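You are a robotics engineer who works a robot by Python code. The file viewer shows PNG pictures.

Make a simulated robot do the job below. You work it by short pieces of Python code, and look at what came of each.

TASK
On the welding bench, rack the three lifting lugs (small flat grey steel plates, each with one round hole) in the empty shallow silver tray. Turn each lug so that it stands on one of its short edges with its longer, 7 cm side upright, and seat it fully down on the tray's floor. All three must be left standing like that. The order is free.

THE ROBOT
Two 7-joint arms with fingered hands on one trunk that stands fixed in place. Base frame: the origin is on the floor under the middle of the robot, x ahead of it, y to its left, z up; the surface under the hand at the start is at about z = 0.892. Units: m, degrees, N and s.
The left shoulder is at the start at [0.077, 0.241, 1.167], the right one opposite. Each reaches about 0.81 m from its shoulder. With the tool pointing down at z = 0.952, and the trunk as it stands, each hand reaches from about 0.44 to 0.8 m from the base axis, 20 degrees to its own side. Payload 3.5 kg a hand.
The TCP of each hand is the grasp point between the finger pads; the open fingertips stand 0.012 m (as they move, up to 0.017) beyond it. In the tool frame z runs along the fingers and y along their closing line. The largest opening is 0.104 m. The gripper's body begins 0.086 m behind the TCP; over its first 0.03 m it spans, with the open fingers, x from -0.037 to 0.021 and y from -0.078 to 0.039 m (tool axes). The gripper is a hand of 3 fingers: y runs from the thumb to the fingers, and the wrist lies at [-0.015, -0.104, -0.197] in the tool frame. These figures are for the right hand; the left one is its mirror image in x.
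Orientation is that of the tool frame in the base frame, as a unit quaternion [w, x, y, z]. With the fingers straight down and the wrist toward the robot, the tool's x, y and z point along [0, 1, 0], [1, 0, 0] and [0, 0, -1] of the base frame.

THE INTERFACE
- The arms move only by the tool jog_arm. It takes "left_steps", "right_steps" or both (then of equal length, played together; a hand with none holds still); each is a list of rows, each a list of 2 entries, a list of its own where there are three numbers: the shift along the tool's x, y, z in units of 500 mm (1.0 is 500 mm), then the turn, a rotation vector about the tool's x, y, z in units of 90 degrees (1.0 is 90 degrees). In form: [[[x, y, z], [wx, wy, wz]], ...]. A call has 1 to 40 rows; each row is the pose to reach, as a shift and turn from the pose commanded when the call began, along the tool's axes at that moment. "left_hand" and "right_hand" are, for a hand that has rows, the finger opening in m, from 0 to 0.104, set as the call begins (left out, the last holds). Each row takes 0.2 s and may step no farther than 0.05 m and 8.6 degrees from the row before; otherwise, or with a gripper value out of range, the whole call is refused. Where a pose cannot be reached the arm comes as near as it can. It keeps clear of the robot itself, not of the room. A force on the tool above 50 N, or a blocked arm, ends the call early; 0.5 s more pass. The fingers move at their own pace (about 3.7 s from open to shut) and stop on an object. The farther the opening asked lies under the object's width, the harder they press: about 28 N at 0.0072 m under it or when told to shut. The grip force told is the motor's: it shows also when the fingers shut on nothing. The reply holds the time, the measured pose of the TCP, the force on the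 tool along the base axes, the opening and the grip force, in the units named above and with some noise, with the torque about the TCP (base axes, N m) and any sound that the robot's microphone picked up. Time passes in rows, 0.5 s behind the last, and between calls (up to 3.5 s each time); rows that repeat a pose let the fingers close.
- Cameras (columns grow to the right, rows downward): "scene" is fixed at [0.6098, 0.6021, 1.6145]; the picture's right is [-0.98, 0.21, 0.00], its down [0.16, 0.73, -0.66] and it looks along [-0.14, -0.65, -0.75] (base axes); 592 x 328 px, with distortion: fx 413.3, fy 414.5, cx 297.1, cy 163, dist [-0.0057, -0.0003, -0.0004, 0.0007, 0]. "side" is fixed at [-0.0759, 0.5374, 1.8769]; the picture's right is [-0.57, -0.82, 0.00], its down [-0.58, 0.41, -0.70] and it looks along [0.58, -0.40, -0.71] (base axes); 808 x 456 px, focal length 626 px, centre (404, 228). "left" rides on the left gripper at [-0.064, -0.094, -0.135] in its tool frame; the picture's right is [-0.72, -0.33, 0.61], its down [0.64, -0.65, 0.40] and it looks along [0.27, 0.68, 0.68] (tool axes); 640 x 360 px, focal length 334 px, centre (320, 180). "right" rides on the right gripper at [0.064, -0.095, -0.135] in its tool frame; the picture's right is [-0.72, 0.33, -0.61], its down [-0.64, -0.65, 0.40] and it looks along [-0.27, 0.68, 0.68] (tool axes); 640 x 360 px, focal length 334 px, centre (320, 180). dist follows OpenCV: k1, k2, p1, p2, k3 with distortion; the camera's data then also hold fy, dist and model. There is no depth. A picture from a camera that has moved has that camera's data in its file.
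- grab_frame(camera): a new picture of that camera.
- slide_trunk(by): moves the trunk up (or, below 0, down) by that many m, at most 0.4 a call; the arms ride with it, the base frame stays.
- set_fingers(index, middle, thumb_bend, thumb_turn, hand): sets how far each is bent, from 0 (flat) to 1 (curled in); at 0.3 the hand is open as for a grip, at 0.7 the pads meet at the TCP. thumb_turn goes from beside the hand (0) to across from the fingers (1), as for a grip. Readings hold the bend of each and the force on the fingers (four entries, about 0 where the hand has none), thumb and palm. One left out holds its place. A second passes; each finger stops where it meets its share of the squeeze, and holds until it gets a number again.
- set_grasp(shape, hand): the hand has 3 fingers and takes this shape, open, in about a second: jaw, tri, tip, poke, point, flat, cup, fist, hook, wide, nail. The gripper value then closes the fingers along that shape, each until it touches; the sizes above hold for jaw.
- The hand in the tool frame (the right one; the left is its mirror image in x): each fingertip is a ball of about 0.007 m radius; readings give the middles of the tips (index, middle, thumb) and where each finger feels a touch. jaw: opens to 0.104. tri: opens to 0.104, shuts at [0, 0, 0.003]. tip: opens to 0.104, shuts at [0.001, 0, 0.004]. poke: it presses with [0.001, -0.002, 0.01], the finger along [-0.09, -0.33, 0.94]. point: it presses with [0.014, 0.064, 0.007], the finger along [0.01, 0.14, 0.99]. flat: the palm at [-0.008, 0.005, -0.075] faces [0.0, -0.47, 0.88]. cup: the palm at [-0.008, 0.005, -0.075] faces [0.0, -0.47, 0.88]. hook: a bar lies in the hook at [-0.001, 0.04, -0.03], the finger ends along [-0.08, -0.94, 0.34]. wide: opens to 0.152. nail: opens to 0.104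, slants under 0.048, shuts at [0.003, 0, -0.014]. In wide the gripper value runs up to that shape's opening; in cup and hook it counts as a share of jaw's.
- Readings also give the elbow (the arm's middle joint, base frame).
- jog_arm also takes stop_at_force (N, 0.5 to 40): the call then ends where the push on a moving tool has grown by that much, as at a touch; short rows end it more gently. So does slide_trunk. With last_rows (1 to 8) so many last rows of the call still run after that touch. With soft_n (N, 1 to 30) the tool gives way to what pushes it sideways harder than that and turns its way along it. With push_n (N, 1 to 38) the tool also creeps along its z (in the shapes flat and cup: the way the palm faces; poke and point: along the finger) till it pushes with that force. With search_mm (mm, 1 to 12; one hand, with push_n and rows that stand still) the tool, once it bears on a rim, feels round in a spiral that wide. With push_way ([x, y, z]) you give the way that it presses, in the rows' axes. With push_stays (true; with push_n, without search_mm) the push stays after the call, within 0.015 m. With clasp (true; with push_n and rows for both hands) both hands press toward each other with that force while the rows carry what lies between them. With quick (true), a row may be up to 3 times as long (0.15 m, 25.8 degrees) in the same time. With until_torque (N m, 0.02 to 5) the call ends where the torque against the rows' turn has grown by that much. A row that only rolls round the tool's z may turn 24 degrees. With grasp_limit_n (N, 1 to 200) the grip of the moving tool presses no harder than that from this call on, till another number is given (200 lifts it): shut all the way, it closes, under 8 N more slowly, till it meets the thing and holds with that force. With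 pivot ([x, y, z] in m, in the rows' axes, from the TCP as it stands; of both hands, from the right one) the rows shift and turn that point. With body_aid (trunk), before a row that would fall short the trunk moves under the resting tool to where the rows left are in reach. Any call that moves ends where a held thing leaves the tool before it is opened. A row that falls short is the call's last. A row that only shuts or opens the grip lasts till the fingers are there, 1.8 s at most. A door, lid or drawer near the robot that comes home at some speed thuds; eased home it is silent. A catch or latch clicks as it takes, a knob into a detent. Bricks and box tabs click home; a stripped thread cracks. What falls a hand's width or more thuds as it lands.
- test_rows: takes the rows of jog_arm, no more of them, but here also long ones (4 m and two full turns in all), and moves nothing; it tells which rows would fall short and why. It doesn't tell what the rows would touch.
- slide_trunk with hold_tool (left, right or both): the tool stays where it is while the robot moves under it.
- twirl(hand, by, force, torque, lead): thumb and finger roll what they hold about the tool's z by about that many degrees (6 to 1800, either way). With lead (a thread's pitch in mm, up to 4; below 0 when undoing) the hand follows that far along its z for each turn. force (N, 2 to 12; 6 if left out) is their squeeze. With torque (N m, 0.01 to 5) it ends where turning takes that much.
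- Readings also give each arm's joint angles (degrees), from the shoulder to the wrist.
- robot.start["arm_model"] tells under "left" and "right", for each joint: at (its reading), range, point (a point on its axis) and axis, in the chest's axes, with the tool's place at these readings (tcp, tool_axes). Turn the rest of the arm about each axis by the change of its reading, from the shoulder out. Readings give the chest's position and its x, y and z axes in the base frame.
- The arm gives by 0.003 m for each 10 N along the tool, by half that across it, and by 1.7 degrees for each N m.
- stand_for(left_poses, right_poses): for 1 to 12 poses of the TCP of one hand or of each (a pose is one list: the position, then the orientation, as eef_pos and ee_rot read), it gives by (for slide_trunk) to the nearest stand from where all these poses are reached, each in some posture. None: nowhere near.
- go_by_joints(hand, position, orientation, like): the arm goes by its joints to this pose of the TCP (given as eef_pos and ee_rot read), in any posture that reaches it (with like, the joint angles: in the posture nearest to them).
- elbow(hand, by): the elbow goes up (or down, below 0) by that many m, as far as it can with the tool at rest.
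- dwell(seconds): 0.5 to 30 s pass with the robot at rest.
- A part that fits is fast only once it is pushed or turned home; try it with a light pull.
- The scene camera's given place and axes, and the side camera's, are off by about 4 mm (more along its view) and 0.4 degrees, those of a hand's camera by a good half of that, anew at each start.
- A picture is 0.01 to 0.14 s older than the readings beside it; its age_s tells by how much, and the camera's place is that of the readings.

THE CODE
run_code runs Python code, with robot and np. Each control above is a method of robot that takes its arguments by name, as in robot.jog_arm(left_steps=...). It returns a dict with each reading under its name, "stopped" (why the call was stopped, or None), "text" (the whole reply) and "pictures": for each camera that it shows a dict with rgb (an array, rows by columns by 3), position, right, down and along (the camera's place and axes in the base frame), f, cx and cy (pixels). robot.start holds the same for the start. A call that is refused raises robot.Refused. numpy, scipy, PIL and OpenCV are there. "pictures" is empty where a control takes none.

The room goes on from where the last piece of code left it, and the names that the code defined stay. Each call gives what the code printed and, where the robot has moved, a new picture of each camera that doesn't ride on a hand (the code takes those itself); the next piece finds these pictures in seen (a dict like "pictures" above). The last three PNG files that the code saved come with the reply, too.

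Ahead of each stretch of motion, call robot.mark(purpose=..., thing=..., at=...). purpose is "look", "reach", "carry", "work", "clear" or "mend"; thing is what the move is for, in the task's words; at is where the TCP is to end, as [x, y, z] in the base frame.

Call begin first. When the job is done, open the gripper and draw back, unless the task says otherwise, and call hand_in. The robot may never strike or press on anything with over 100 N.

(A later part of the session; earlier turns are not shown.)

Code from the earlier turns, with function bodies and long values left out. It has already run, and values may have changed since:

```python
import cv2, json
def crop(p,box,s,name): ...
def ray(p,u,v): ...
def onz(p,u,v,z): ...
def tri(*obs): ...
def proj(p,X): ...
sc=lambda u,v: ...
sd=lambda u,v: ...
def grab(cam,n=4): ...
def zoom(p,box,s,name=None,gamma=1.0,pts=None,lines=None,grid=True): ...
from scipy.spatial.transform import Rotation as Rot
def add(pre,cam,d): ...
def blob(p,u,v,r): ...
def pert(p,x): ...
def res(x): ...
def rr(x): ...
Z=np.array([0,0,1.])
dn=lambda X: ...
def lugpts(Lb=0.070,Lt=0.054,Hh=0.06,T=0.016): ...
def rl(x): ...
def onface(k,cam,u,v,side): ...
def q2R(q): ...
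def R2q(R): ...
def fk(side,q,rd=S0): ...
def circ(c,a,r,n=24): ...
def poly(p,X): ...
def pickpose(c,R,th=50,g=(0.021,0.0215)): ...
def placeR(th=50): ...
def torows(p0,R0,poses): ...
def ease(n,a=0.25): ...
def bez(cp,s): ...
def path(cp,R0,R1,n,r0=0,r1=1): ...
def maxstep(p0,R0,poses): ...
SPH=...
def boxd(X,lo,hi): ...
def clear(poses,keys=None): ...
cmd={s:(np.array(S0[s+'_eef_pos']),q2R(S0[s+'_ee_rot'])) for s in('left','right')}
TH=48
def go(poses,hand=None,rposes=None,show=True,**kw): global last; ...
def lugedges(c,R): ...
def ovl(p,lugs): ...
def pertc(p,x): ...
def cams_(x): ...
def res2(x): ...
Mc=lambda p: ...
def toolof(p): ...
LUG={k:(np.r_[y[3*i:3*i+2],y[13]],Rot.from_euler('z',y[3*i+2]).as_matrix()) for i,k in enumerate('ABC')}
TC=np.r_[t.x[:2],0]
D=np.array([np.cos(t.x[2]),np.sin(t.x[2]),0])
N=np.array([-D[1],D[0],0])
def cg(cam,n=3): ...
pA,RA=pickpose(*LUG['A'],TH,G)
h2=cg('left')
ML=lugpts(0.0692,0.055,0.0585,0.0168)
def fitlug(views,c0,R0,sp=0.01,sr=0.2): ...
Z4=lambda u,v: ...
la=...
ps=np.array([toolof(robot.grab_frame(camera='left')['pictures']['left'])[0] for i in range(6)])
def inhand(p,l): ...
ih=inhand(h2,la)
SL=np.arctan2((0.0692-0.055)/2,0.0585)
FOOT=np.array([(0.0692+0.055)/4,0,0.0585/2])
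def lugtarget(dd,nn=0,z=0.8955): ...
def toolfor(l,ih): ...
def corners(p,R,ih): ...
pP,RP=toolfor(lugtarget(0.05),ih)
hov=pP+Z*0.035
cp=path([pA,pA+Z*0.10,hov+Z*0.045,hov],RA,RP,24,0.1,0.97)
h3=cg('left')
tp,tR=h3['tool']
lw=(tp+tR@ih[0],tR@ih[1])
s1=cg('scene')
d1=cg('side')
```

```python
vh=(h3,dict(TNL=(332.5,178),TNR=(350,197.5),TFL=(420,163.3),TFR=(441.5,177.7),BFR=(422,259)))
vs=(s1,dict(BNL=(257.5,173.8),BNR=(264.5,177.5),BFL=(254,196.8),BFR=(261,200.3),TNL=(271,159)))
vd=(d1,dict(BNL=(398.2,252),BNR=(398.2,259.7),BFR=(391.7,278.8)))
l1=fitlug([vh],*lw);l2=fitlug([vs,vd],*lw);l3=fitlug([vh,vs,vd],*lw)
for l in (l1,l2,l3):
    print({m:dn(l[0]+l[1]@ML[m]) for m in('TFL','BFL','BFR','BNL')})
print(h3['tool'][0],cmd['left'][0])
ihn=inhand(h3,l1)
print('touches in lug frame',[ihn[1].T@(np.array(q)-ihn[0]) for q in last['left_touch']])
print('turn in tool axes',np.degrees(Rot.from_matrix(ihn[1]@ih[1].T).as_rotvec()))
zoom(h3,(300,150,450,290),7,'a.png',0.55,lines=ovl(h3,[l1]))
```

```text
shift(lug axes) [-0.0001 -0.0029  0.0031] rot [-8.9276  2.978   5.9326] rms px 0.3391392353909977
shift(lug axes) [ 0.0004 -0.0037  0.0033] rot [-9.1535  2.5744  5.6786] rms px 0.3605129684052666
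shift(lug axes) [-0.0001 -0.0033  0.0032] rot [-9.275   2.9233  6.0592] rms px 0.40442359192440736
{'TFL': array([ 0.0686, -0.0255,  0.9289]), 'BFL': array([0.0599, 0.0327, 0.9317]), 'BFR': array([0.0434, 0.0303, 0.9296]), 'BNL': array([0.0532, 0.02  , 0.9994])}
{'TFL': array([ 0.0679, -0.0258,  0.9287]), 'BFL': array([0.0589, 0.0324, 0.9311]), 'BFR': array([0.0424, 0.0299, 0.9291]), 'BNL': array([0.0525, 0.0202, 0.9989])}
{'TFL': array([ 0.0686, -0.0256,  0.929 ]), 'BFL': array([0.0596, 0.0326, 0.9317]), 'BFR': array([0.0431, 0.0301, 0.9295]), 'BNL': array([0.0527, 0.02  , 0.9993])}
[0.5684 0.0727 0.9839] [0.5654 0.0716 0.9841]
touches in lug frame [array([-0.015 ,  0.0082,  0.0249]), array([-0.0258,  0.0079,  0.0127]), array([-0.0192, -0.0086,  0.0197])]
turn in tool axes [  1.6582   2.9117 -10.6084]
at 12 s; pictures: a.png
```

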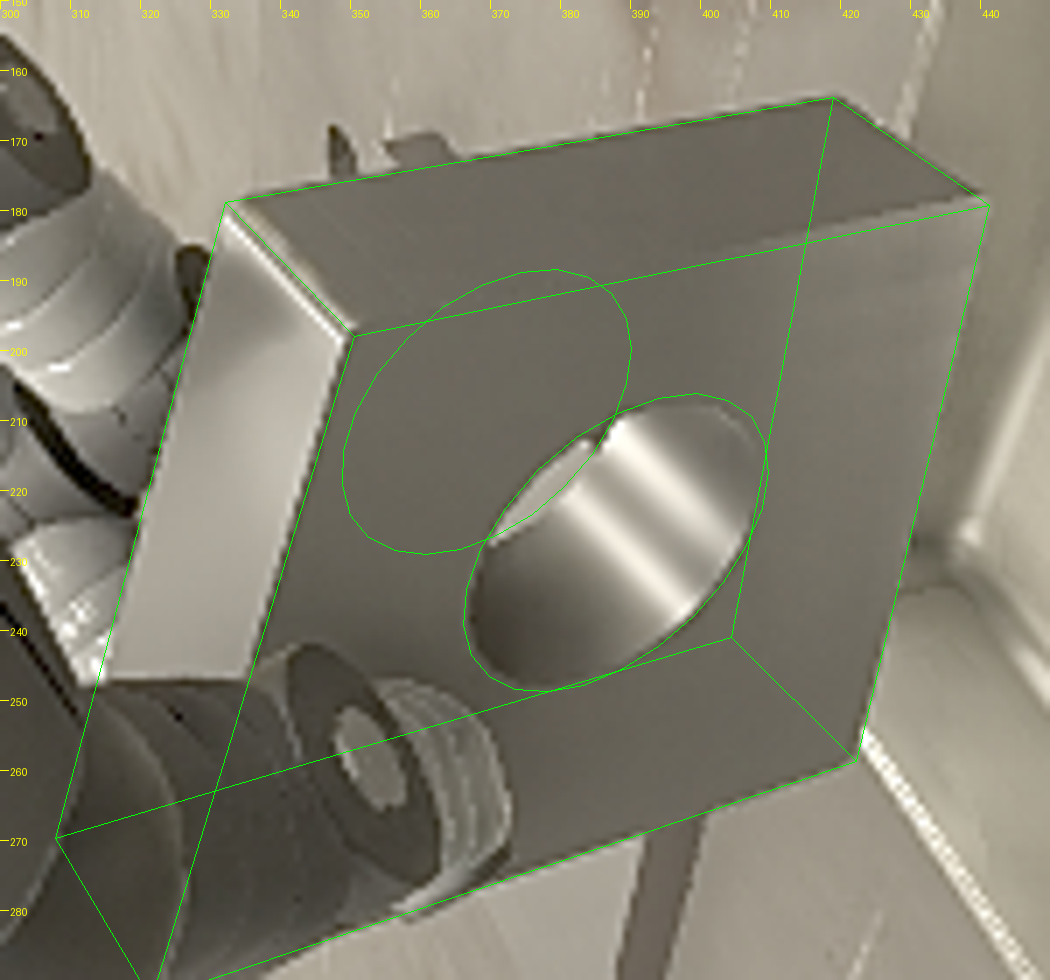

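```python
cmd['left']=h3['tool']
ih=inhand(h3,l3)
def descend(dd,ih,nn=0,z1=0.8995,z2=0.8915,n=8):
    p0,R0=cmd['left']
    p1,R1=toolfor(lugtarget(dd,nn,z1),ih)
    ps=path([p0,np.r_[p1[:2],p0[2]-0.004],np.r_[p1[:2],(p0[2]+p1[2])/2],p1],R0,R1,n,0,0.6)
    ps+=[(p1-Z*s,R1) for s in np.arange(0.001,z1-z2+1e-6,0.001)]
    return ps
ps=descend(0.050,ih)
print(maxstep(*cmd['left'],ps),clear(ps,['web']))
for p,R in ps[:8]:
    cs=np.array([dn(q) for q in corners(p,R,ih).values()]);print(cs.min(0),cs.max(0))
robot.mark(purpose='carry',thing='first lifting lug',at=list(map(float,ps[-4][0])))
r=go(ps,stop_at_force=2.5)
def look(ih,others=[],box=(235,150,335,245)):
    global h,s1,d1,lw
    h=cg('left');tp,tR=h['tool'];lw=(tp+tR@ih[0],tR@ih[1])
    print('tool',tp,{m:dn(lw[0]+lw[1]@ML[m]) for m in('TFL','BFL','BFR','BNL')})
    zoom(h,(290,140,470,310),6,'a.png',0.55,pts=proj(h,np.array([lw[0]+lw[1]@q for q in ML.values()])))
    s1=cg('scene');zoom(s1,box,10,'b.png',0.7,pts=proj(s1,np.array([l[0]+l[1]@q for q in ML.values() for l in [lw]+others])))
    d1=cg('side')
look(ih)
```

```text
(np.float64(0.004703429105859379), np.float64(3.0691251065744294)) {'web': np.float64(0.0323)}
[ 0.037  -0.0377  0.9256] [0.0674 0.0323 0.9978]
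[ 0.0385 -0.0371  0.9222] [0.0649 0.0316 0.9935]
[ 0.0399 -0.0367  0.9181] [0.0622 0.0307 0.9883]
[ 0.0412 -0.0363  0.9141] [0.0593 0.0298 0.9832]
[ 0.0416 -0.0361  0.9096] [0.0584 0.0294 0.9783]
[ 0.0416 -0.0361  0.9049] [0.0584 0.0295 0.9736]
[ 0.0416 -0.0361  0.901 ] [0.0584 0.0295 0.9696]
[ 0.0416 -0.0361  0.8995] [0.0584 0.0295 0.9682]
stopped stopped in row 15 (left hand): the force on the tool changed by as much as was asked; the commanded pose now lies on the row's line, as far along as the tool got clock 15.6 target [0.5698 0.0727 0.9463] rot err [-0.3826 -0.115   0.1998]
clock: 15.6
left_eef_pos: [0.5683, 0.0717, 0.9517]
left_ee_rot: [-0.171, 0.888, 0.244, 0.351]
left_ft_force: [-0.7, -1.0, -2.8]
left_ft_torque: [0.0, -0.05, -0.03]
left_finger_gap: 0.0064
left_gripper_force: 28.1
left_shape: jaw
left_bend: [0.66, 0.66, 0.66, 1.0]
left_finger forces: [18.2, 9.6, 0.0, 0.0, 27.3, 0.1]
left_fingertips: [[-0.0057, 0.012, 0.0037], [0.0104, 0.0122, 0.0036], [-0.0004, -0.0138, 0.0036]]
left_touch: [[-0.0057, 0.0084, 0.0039], [0.0103, 0.0079, 0.0042], [0.0006, -0.0085, 0.0032]]
left_joint angles: [87.4, 25.1, -87.2, 109.5, 29.9, -79.8, 13.4]
left_elbow: [0.3592, 0.3435, 1.1125]
left joints allow a turn about the tool's z of: [150.0, -130.0]
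trunk travel left (down, up): [-0.264, 0.49]
chest position: [0.0561, -0.0001, 1.1705]
chest axes: [[0.9875, 0.0, -0.1579], [0.0, 1.0, 0.0], [0.1579, 0.0, 0.9875]]
stopped in row 15 (left hand): the force on the tool changed by as much as was asked; the commanded pose now lies on the row's line, as far along as the tool got
tool [0.5686 0.0722 0.9504] {'TFL': array([ 0.0577, -0.0311,  0.8957]), 'BFL': array([0.0578, 0.0279, 0.8954]), 'BFR': array([0.041 , 0.0279, 0.8954]), 'BNL': array([0.058 , 0.0199, 0.9641])}
at 16 s; pictures: scene, side, a.png, b.png
```

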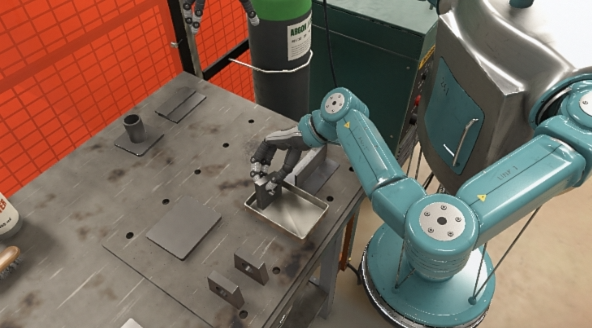

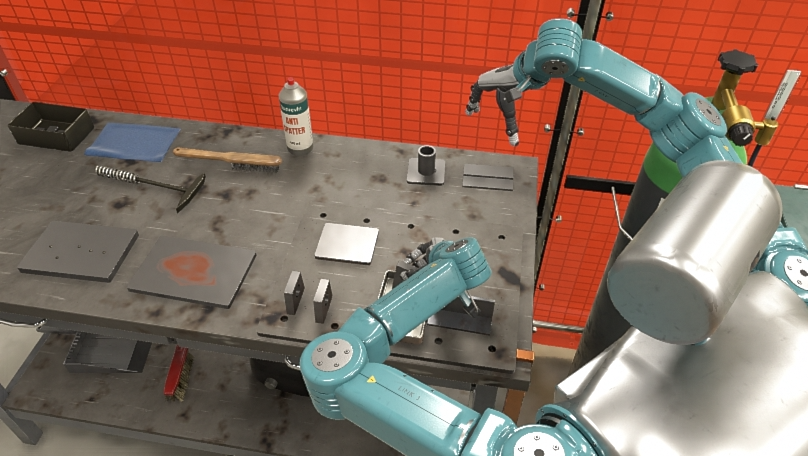

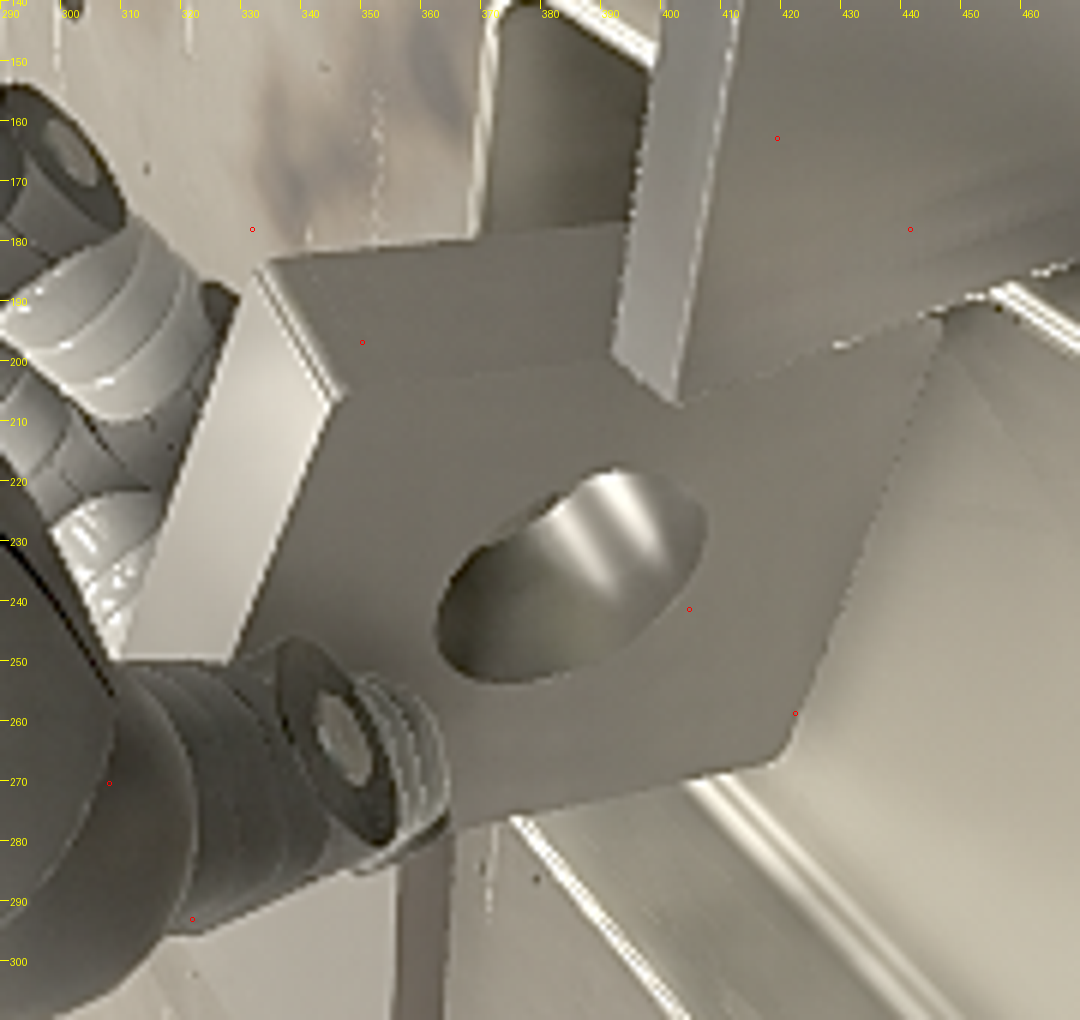

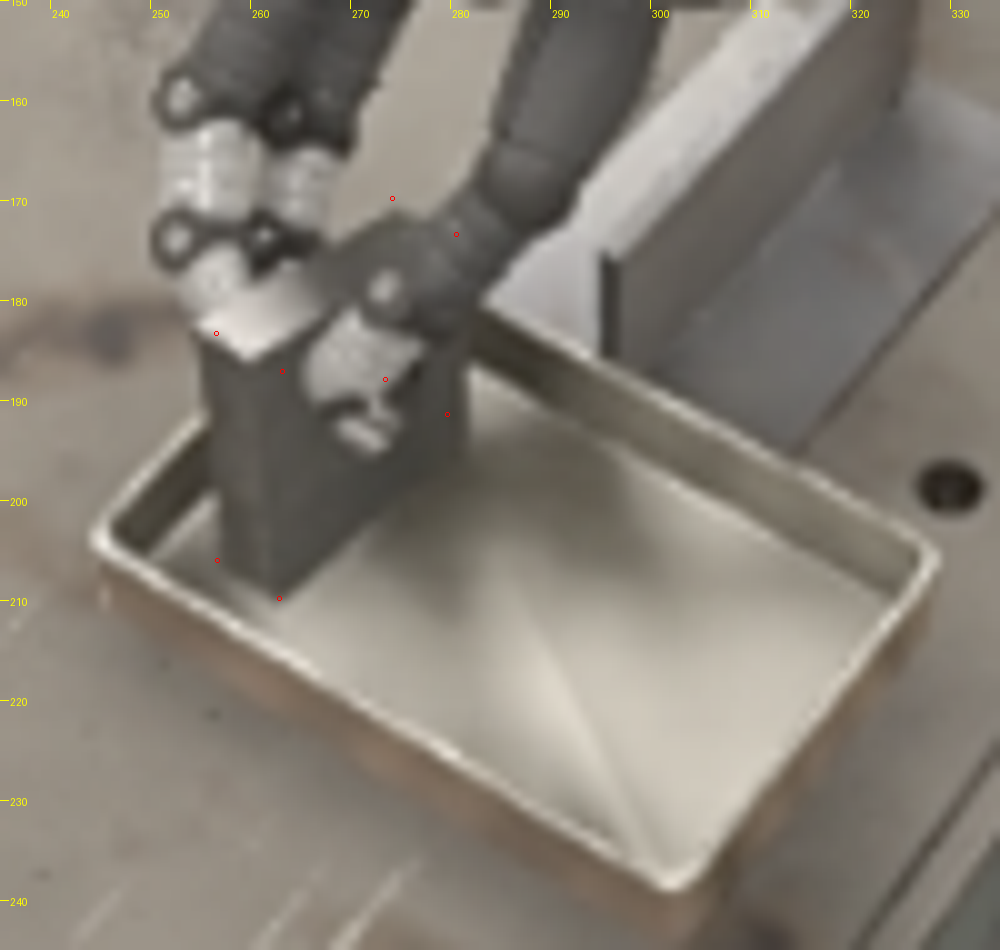

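```python
vh=(h,dict(TNL=(333,183),TNR=(346.8,206.3),TFR=(447.7,191.5),BFR=(420.3,266.7)))
vs=(s1,dict(BNL=(254,182.3),BNR=(259.8,186.3),BFL=(257,206.8),BFR=(262.7,210.3),TFR=(281.8,194.3),TNL=(274.5,170.8)))
l1=fitlug([vh],*lw);l3=fitlug([vh,vs],*lw)
def rep(l):
    print({m:dn(l[0]+l[1]@ML[m]) for m in('TFL','TFR','BFL','BFR','BNL')})
    rv=np.degrees(Rot.from_matrix(l[1]@lugtarget(0)[1].T).as_rotvec());print('off about D,N,Z',rv@D,rv@N,rv[2])
rep(l1);rep(l3)
ihn=inhand(h,l3)
print('touches in lug frame',[ihn[1].T@(np.array(q)-ihn[0]) for q in last['left_touch']])
zoom(h,(290,140,470,310),6,'a.png',0.55,lines=ovl(h,[l3]))
```

```text
shift(lug axes) [-0.0028  0.     -0.0009] rot [ 5.9371  0.353  -5.2493] rms px 0.352726832806281
shift(lug axes) [-0.0011  0.0016 -0.0022] rot [ 6.1036  0.0823 -6.1293] rms px 0.45071912826069976
{'TFL': array([ 0.0491, -0.0306,  0.8978]), 'TFR': array([ 0.0324, -0.029 ,  0.8996]), 'BFL': array([0.0546, 0.028 , 0.8975]), 'BFR': array([0.038 , 0.0296, 0.8993]), 'BNL': array([0.0611, 0.0193, 0.9659])}
off about D,N,Z 0.051926134352716195 6.068945845033658 -5.431342692587753
{'TFL': array([ 0.05  , -0.0293,  0.8965]), 'TFR': array([ 0.0334, -0.0277,  0.8985]), 'BFL': array([0.0556, 0.0293, 0.8959]), 'BFR': array([0.039, 0.031, 0.898]), 'BNL': array([0.0631, 0.0209, 0.9642])}
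off about D,N,Z -0.21763581363775908 6.962741535143927 -5.492610077626584
touches in lug frame [array([-0.0153,  0.0081,  0.0253]), array([-0.0253,  0.0085,  0.0127]), array([-0.02  , -0.0085,  0.0197])]
at 16 s; pictures: a.png
```

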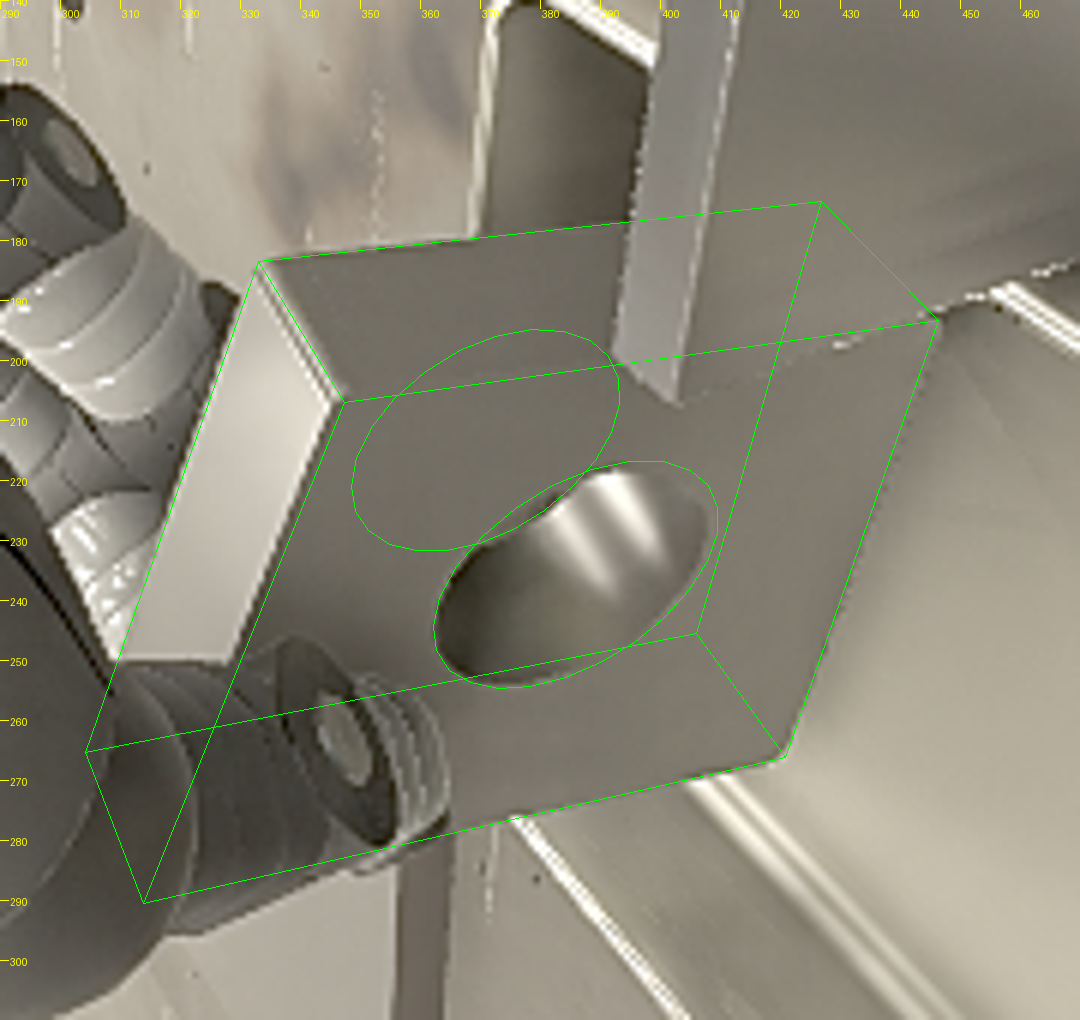

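```python
ih=ihn;cmd['left']=h['tool']
p0,R0=cmd['left']
p1,R1=toolfor(lugtarget(0.0495,0.001,0.8968),ih)
ps=path([p0,p1],R0,R1,4)+[(p1-Z*s,R1) for s in np.arange(0.0008,0.0049,0.0008)]
print(maxstep(p0,R0,ps),clear(ps,['web']),dn(p0),dn(p1))
robot.mark(purpose='carry',thing='first lifting lug',at=list(map(float,p1-Z*0.002)))
r=go(ps,stop_at_force=4)
look(ih)
```

```text
(np.float64(0.0008000000000000229), np.float64(2.816213012480513)) {'web': np.float64(0.0266)} [0.0509 0.0007 0.9504] [0.0494 0.001  0.9503]
stopped stopped in row 8 (left hand): the force on the tool changed by as much as was asked; the commanded pose now lies on the row's line, as far along as the tool got clock 17.7 target [0.5677 0.0734 0.9455] rot err [-0.229   0.1384 -0.1063]
clock: 17.7
left_eef_pos: [0.5675, 0.0736, 0.9493]
left_ee_rot: [-0.139, 0.865, 0.309, 0.369]
left_ft_force: [0.2, 0.2, -2.5]
left_ft_torque: [0.01, -0.03, 0.03]
left_finger_gap: 0.0063
left_gripper_force: 28.6
left_shape: jaw
left_bend: [0.67, 0.66, 0.66, 1.0]
left_finger forces: [17.4, 10.2, 0.0, 0.0, 27.3, 0.1]
left_fingertips: [[-0.0056, 0.0114, 0.0041], [0.0098, 0.0117, 0.0051], [0.0014, -0.0126, 0.0025]]
left_touch: [[-0.0056, 0.0068, 0.0039], [0.0107, 0.0076, 0.0036], [0.0015, -0.0082, 0.003]]
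left_joint angles: [84.5, 25.3, -87.2, 111.8, 20.9, -82.6, 22.1]
left_elbow: [0.3522, 0.3429, 1.0996]
left joints allow a turn about the tool's z of: [180.0, -120.0]
trunk travel left (down, up): [-0.264, 0.49]
chest position: [0.0561, -0.0001, 1.1705]
chest axes: [[0.9875, 0.0, -0.1579], [0.0, 1.0, 0.0], [0.1579, 0.0, 0.9875]]
stopped in row 8 (left hand): the force on the tool changed by as much as was asked; the commanded pose now lies on the row's line, as far along as the tool got
tool [0.5677 0.0737 0.9508] {'TFL': array([ 0.0577, -0.0281,  0.8972]), 'BFL': array([0.0578, 0.0309, 0.8974]), 'BFR': array([0.041 , 0.0309, 0.8974]), 'BNL': array([0.0577, 0.0222, 0.9661])}
at 18 s; pictures: scene, side, a.png, b.png
```

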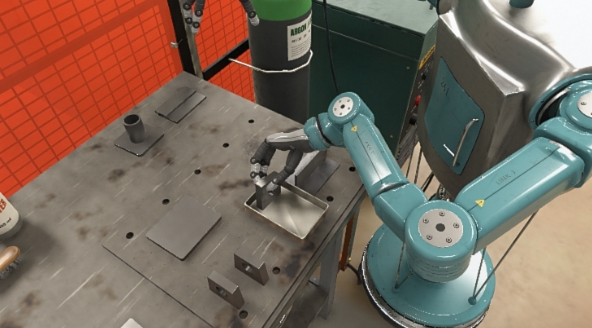

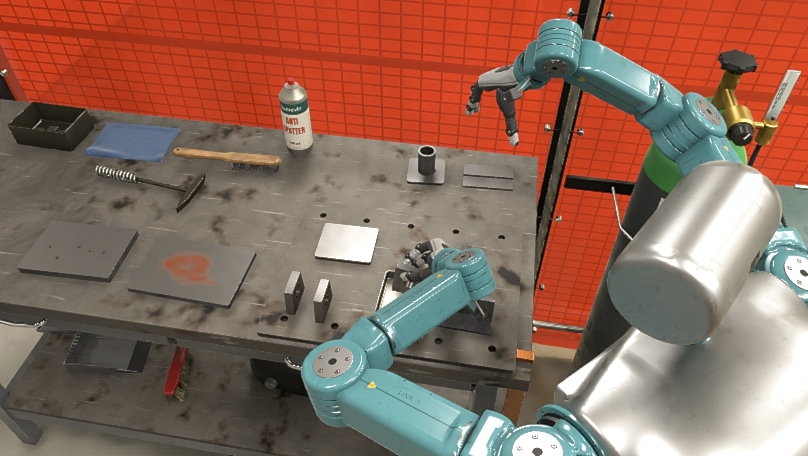

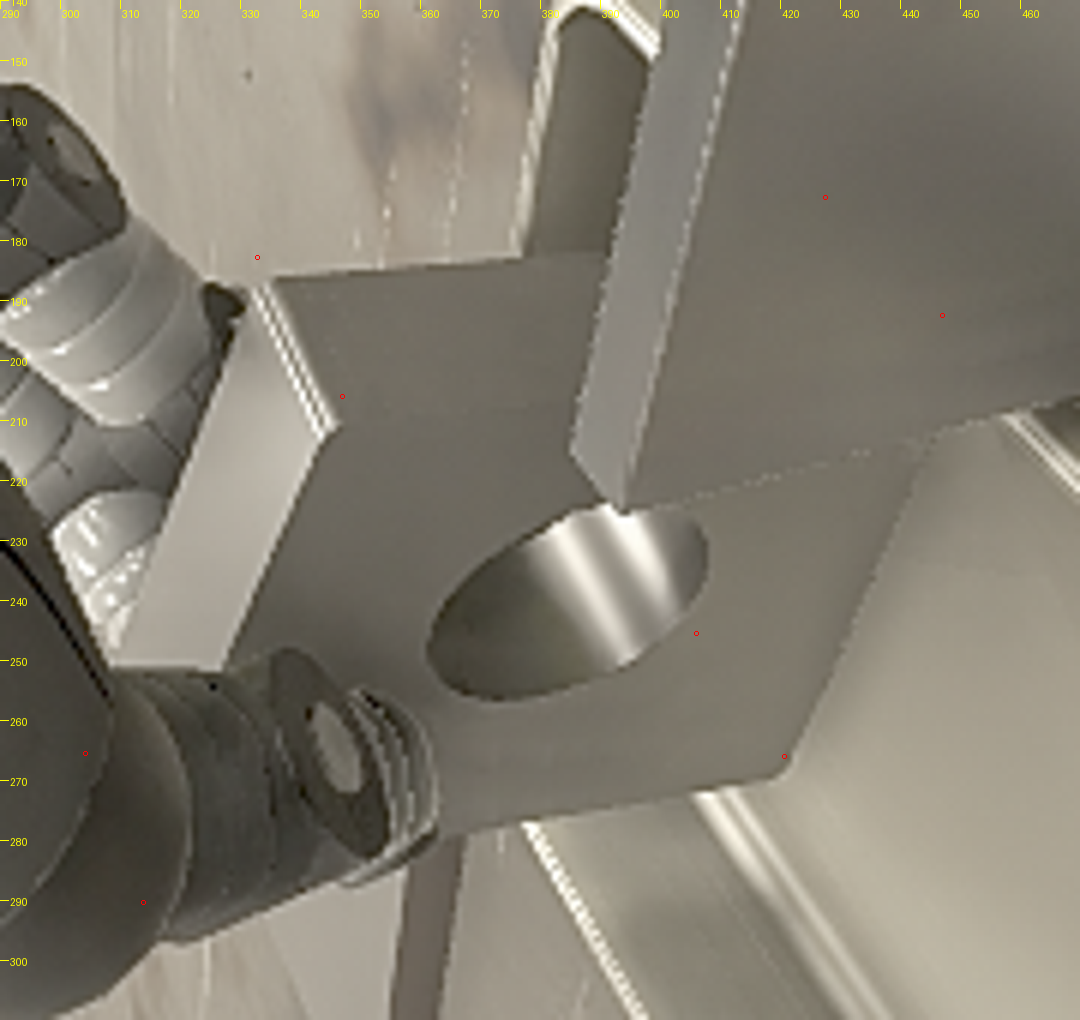

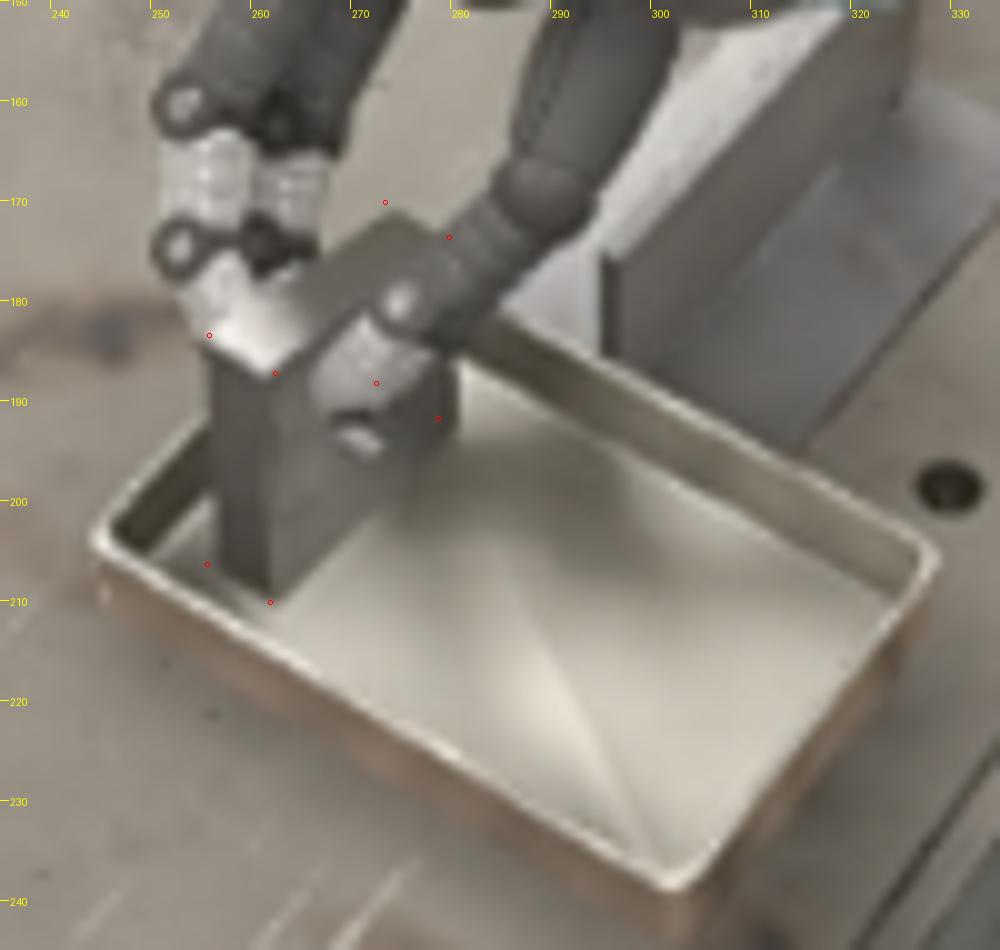

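```python
vh=(h,dict(TNL=(333,186.2),TNR=(345.8,211.3),BFR=(420.8,269.3)))
vs=(s1,dict(BNL=(255.3,183.7),BNR=(261.3,187.6),BFL=(256.6,206.8),BFR=(262.4,210.4),TFR=(281,193.5),TNL=(274.3,170.6)))
l3=fitlug([vh,vs],*lw);rep(l3)
l2=fitlug([vs],*lw,sp=0.002);rep(l2)
zoom(h,(290,140,470,310),6,'a.png',0.55,lines=ovl(h,[l3]))
# finger joint places from the scene + hand camera
tp,tR=h['tool']
def onplane(p,u,v,x):
    o,d=ray(p,u,v);o=tR.T@(o-tp);d=tR.T@d;return o+d*(x-o[0])/d[0]
print('middle DIP',onplane(s1,252.8,174.6,0.0185),'PIP',onplane(s1,253,160.6,0.0195))
print('index DIP',onplane(h,327,191,-0.0135),'PIP',onplane(h,302,165,-0.014))
print('thumb IP',onplane(s1,274.8,180.3,0.009),onplane(h,346,264,-0.008))
```

```text
shift(lug axes) [-0.0003 -0.     -0.0005] rot [ 3.1225 -0.5459 -2.716 ] rms px 0.31612437046565356
{'TFL': array([ 0.0532, -0.0282,  0.8977]), 'TFR': array([ 0.0364, -0.0274,  0.8986]), 'BFL': array([0.0561, 0.0307, 0.8973]), 'BFR': array([0.0393, 0.0315, 0.8982]), 'BNL': array([0.0592, 0.0226, 0.966 ])}
off about D,N,Z -0.31570437674388335 2.973105658031631 -2.8176555090756117
shift(lug axes) [ 0.0004  0.0001 -0.0005] rot [ 4.5389 -1.0025 -2.7698] rms px 0.24845169872112247
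{'TFL': array([ 0.0519, -0.0286,  0.8975]), 'TFR': array([ 0.0352, -0.0273,  0.8984]), 'BFL': array([0.0562, 0.0302, 0.8966]), 'BFR': array([0.0395, 0.0315, 0.8975]), 'BNL': array([0.0594, 0.0227, 0.9653])}
off about D,N,Z -0.7709997080355316 3.200073677038059 -4.217183748785232
middle DIP [ 0.0185  0.0267 -0.005 ] PIP [ 0.0195  0.0401 -0.0299]
index DIP [-0.0135  0.0228 -0.0124] PIP [-0.014   0.0327 -0.0292]
thumb IP [ 0.009  -0.0189 -0.0173] [-0.008  -0.0221 -0.0171]
at 18 s; pictures: a.png
```

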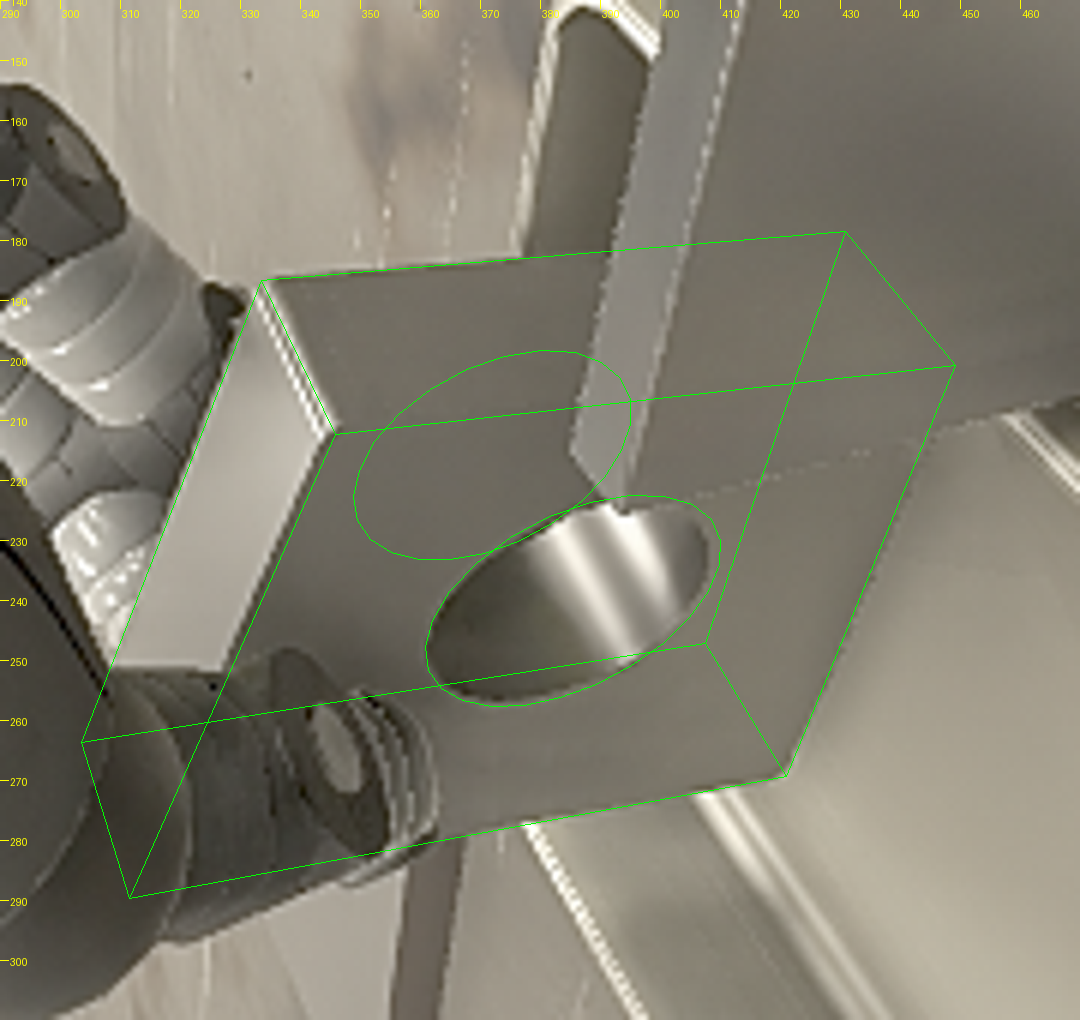

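```python
p0,R0=cmd['left']
p1=p0-D*0.0025-Z*0.0005
robot.mark(purpose='clear',thing='first lifting lug',at=list(map(float,p1)))
r=go(path([p0,p1],R0,R0,2)+[(p1,R0)]*2,0.038)
look(ih)
```

```text
stopped None clock 19.0 target [0.5658 0.0754 0.9488] rot err [0. 0. 0.]
clock: 19.0
left_eef_pos: [0.5651, 0.0743, 0.9491]
left_ee_rot: [-0.139, 0.865, 0.309, 0.369]
left_ft_force: [0.1, -0.3, -0.1]
left_mean force: [0.14, 0.07, 0.14]
left_ft_torque: [0.01, 0.0, -0.01]
left_finger_gap: 0.0325
left_gripper_force: 0.0
left_shape: jaw
left_bend: [0.56, 0.55, 0.58, 1.0]
left_finger forces: [0.1, 0.0, 0.1, 0.0, 0.0, 0.0]
left_fingertips: [[-0.0059, 0.0246, 0.0035], [0.011, 0.0256, 0.0047], [0.0007, -0.0274, 0.0021]]
left_joint angles: [84.3, 25.6, -87.3, 112.6, 20.7, -82.9, 22.3]
left_elbow: [0.3534, 0.346, 1.0959]
left joints allow a turn about the tool's z of: [190.0, -120.0]
trunk travel left (down, up): [-0.264, 0.49]
chest position: [0.056, -0.0001, 1.1706]
chest axes: [[0.9875, 0.0, -0.1577], [0.0, 1.0, 0.0], [0.1577, 0.0, 0.9875]]
tool [0.5641 0.0744 0.9499] {'TFL': array([ 0.0547, -0.0303,  0.8964]), 'BFL': array([0.0547, 0.0286, 0.8965]), 'BFR': array([0.0379, 0.0286, 0.8964]), 'BNL': array([0.0547, 0.0202, 0.9651])}
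at 19 s; pictures: scene, side, a.png, b.png
```

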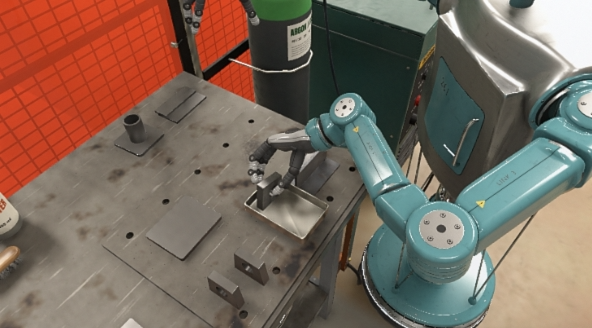

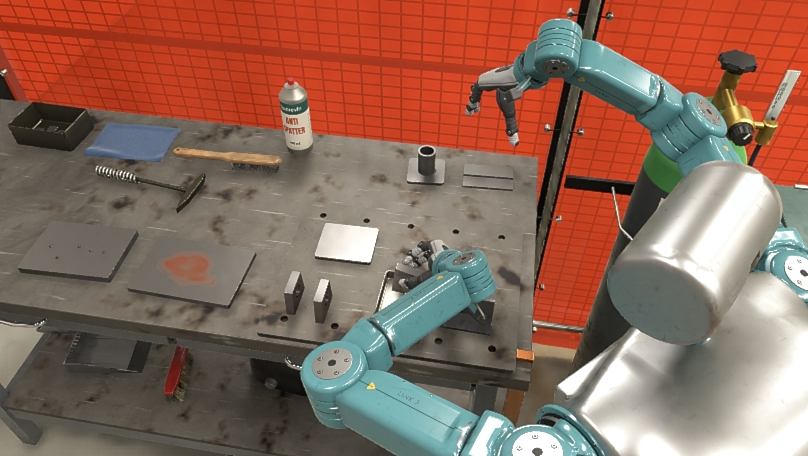

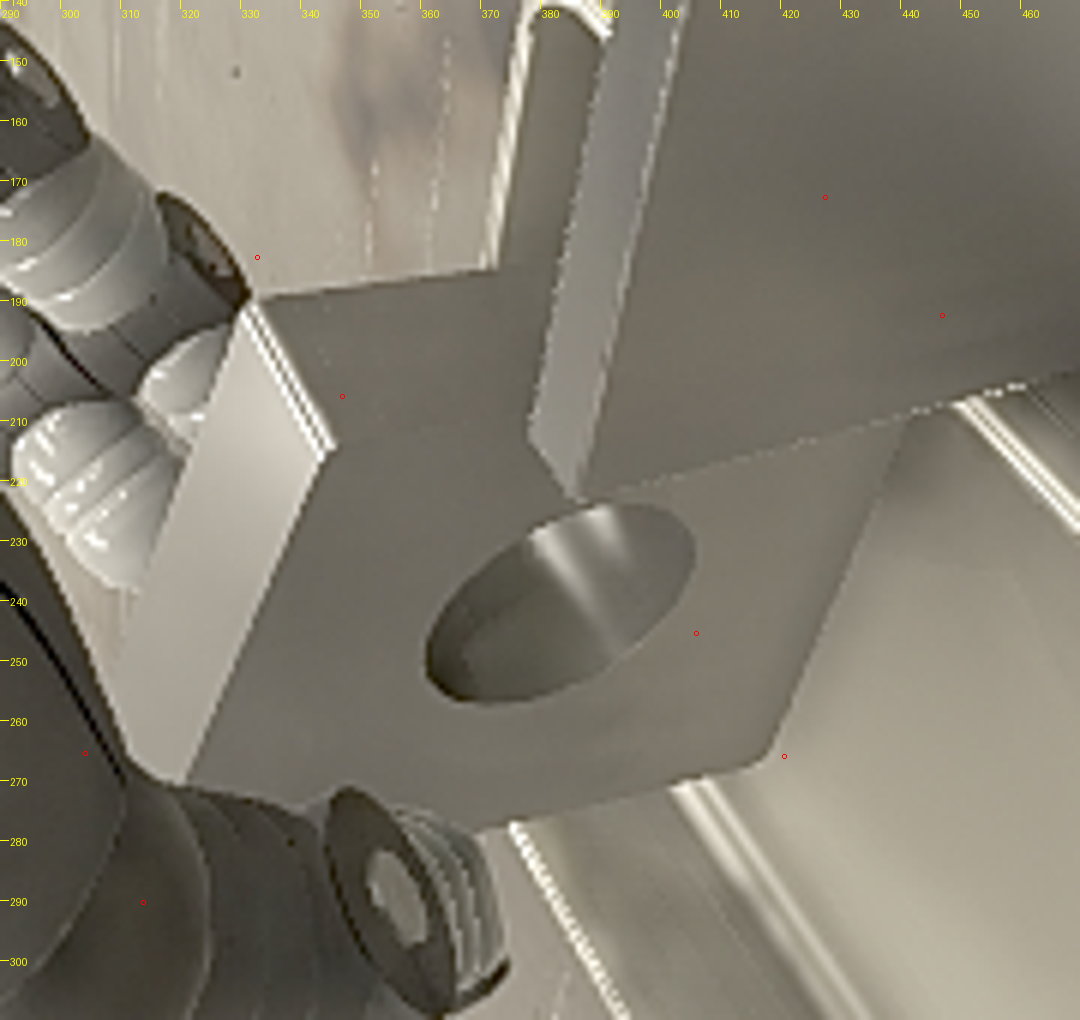

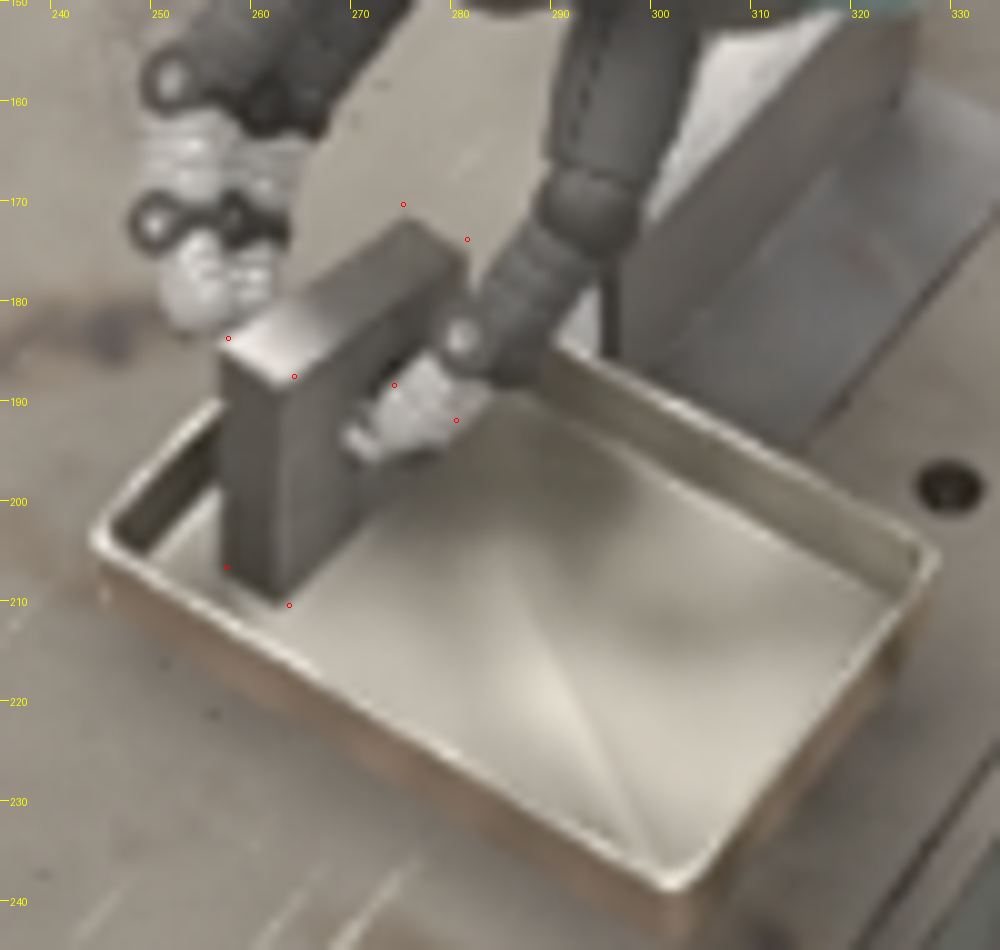

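```python
vs=(s1,dict(BNL=(256.6,184.8),BNR=(263,188.8),BFL=(256.8,207.2),BFR=(262.8,210.9),TNL=(275.6,171.5),TNR=(282,175)))
vh=(h,dict(TNL=(331.5,189.8),TNR=(345,215.3),BFR=(417.7,266.3)))
lA=fitlug([vs],*lugtarget(0.046,0.001,0.8965),sp=0.001);rep(lA)
tp,tR=h['tool']
print('middle DIP',onplane(s1,250.5,172.3,0.0185),'PIP',onplane(s1,252,157.8,0.0195))
print('index DIP',onplane(h,324,181.5,-0.0135),'PIP',onplane(h,294.5,153,-0.014))
print('thumb IP',onplane(s1,281,183.5,0.009),onplane(h,356,289,-0.008))
def fing(yt):  # spheres of the fingers, tips at +-yt
    e=yt-0.0115
    ch=[[(0.011,yt,0.004),(0.011,0.027+e*.7,-0.006),(0.011,0.040+e*.35,-0.030),(0.011,0.022,-0.07)],
        [(-0.006,yt,0.004),(-0.006,0.023+e*.75,-0.011),(-0.007,0.033+e*.45,-0.030),(-0.01,0.022,-0.07)],
        [(0,-yt-0.001,0.003),(0,-0.021-e*.9,-0.017),(0,-0.036-e*.5,-0.045),(0,-0.035,-0.08)]]
    out=[]
    for j,c in enumerate(ch):
        rr_=[0.007,0.008,0.009,0.01] if j<2 else [0.008,0.01,0.012,0.016]
        for i in range(3):
            for s_ in np.linspace(0,1,5): out.append((np.array(c[i])*(1-s_)+np.array(c[i+1])*s_,rr_[i]*(1-s_)+rr_[i+1]*s_))
    return out
PG=np.array([[-.0346,0],[.0346,0],[.0275,.0585],[-.0275,.0585]],np.float32)*1000
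def lugd(X,l):
    q=l[1].T@(X-l[0]);a=max(0,-cv2.pointPolygonTest(PG,(float(q[0]*1000),float(q[2]*1000)),True)/1000);return np.hypot(a,max(0,abs(q[1])-0.0084))
def fclear(poses,l,yt): return np.array([min(lugd(p+R@c,l)-r_ for c,r_ in fing(yt)+SPH) for p,R in poses])
G=(0.0212,0.0215)
pB,RB=pickpose(*LUG['B'],TH,G);preB=pB-RB[:,2]*0.04
p0,R0=cmd['left']
tr=path([p0,p0+Z*0.07-N*0.025,p0+Z*0.09-D*0.06,preB-RB[:,2]*0.08,preB],R0,RB,25,0.12,0.97)
print(maxstep(p0,R0,tr),clear(tr))
print(fclear(tr,lA,0.026));print(fclear(tr+[(pB,RB)],LUG['B'],0.026));print(fclear(tr+[(pB,RB)],LUG['C'],0.026))
print(robot.test_rows(left_steps=torows(p0,R0,tr+[(pB,RB)]))['text'])
```

```text
shift(lug axes) [ 0.      0.0008 -0.0007] rot [ 3.093  -1.2369  0.399 ] rms px 0.15728451825274184
{'TFL': array([ 0.0522, -0.0289,  0.8978]), 'TFR': array([ 0.0354, -0.028 ,  0.8977]), 'BFL': array([0.0554, 0.0299, 0.8965]), 'BFR': array([0.0386, 0.0308, 0.8965]), 'BNL': array([0.0549, 0.0231, 0.9653])}
off about D,N,Z -1.2368518510549007 -0.023493126541207558 -3.1184989968562125
middle DIP [ 0.0185  0.0381 -0.0048] PIP [ 0.0195  0.0493 -0.0323]
index DIP [-0.0135  0.032  -0.01  ] PIP [-0.014   0.0414 -0.0315]
thumb IP [ 0.009  -0.0305 -0.017 ] [-0.008  -0.0349 -0.0183]
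(np.float64(0.014877688417377471), np.float64(7.545835687852732)) {'web': np.float64(0.032), 'tray': np.float64(0.0628), 'B': np.float64(0.0598), 'C': np.float64(0.0898)}
[0.0093 0.0094 0.0099 0.0103 0.0141 0.0224 0.0308 0.0361 0.041  0.0486
 0.0586 0.0703 0.0831 0.0966 0.1106 0.1248 0.1328 0.1403 0.1471 0.1517
 0.1526 0.1502 0.147  0.1446 0.1431]
[0.1331 0.1345 0.1366 0.1397 0.1428 0.1443 0.1428 0.1341 0.1239 0.1138
 0.1037 0.0931 0.0821 0.0709 0.0596 0.0499 0.043  0.0394 0.0351 0.0306
 0.0269 0.024  0.0215 0.0197 0.0183 0.0106]
[0.1928 0.1941 0.1962 0.1992 0.2022 0.2032 0.1967 0.1876 0.1774 0.1667
 0.1552 0.1432 0.1306 0.1176 0.1051 0.093  0.0819 0.0724 0.0646 0.0547
 0.0458 0.0394 0.0352 0.0327 0.0312 0.0115]
every row is in reach
left fingertips at the last pose, as now bent (base frame): [[0.628, 0.262, 0.919], [0.621, 0.27, 0.905], [0.588, 0.229, 0.914]]
at 19 s; pictures: scene, side
```

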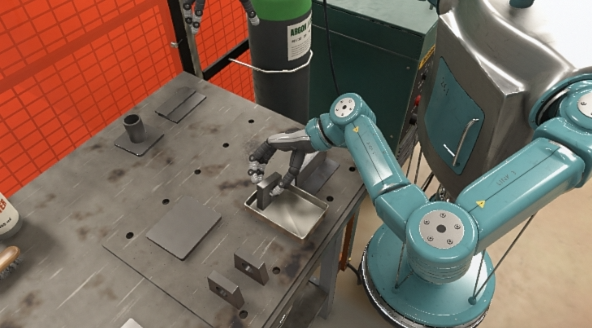

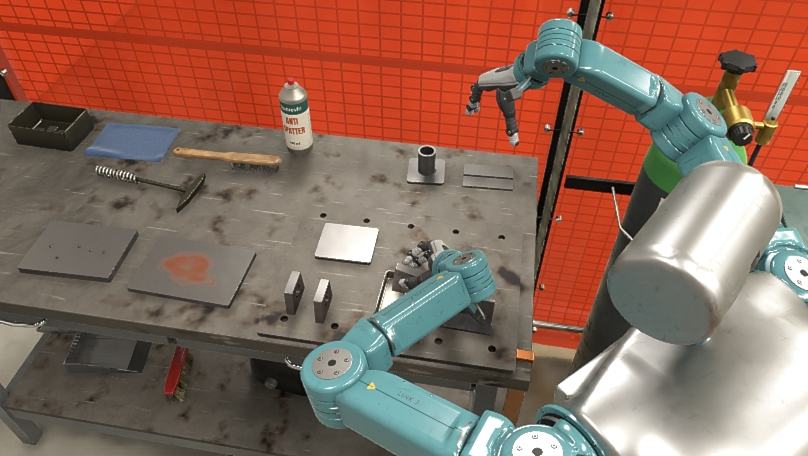

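```python
robot.mark(purpose='reach',thing='second lifting lug',at=list(map(float,pB)))
r=go(tr,0.038)
h=cg('left');print(h['tool'][0]);zoom(h,(270,120,510,330),5,'a.png',0.65,pts=proj(h,np.array([LUG[k][0]+LUG[k][1]@q for q in ML.values() for k in 'BC'])))
s1=cg('scene');zoom(s1,(195,160,345,320),6,'b.png',0.8,lines=ovl(s1,[lA]))
```

```text
stopped None clock 24.4 target [0.5852 0.2708 0.9426] rot err [-0.1283 -0.0483 -0.1492]
clock: 24.4
left_eef_pos: [0.5839, 0.2698, 0.9435]
left_ee_rot: [0.377, 0.345, 0.846, -0.154]
left_ft_force: [0.5, 0.1, -0.6]
left_ft_torque: [-0.03, -0.01, -0.01]
left_finger_gap: 0.0344
left_gripper_force: 0.0
left_shape: jaw
left_bend: [0.55, 0.55, 0.57, 1.0]
left_finger forces: [0.0, 0.0, 0.1, 0.0, 0.0, 0.0]
left_fingertips: [[-0.0056, 0.0267, 0.0046], [0.011, 0.0261, 0.0043], [0.0002, -0.0269, 0.0029]]
left_joint angles: [44.4, 59.7, -44.6, 119.0, 19.8, -60.7, 119.6]
left_elbow: [0.192, 0.4907, 1.0374]
left joints allow a turn about the tool's z of: [360.0, -100.0]
trunk travel left (down, up): [-0.264, 0.49]
chest position: [0.056, -0.0001, 1.1705]
chest axes: [[0.9875, 0.0, -0.1578], [0.0, 1.0, 0.0], [0.1578, 0.0, 0.9875]]
[0.5842 0.2705 0.9442]
at 24 s; pictures: scene, side, a.png, b.png
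```

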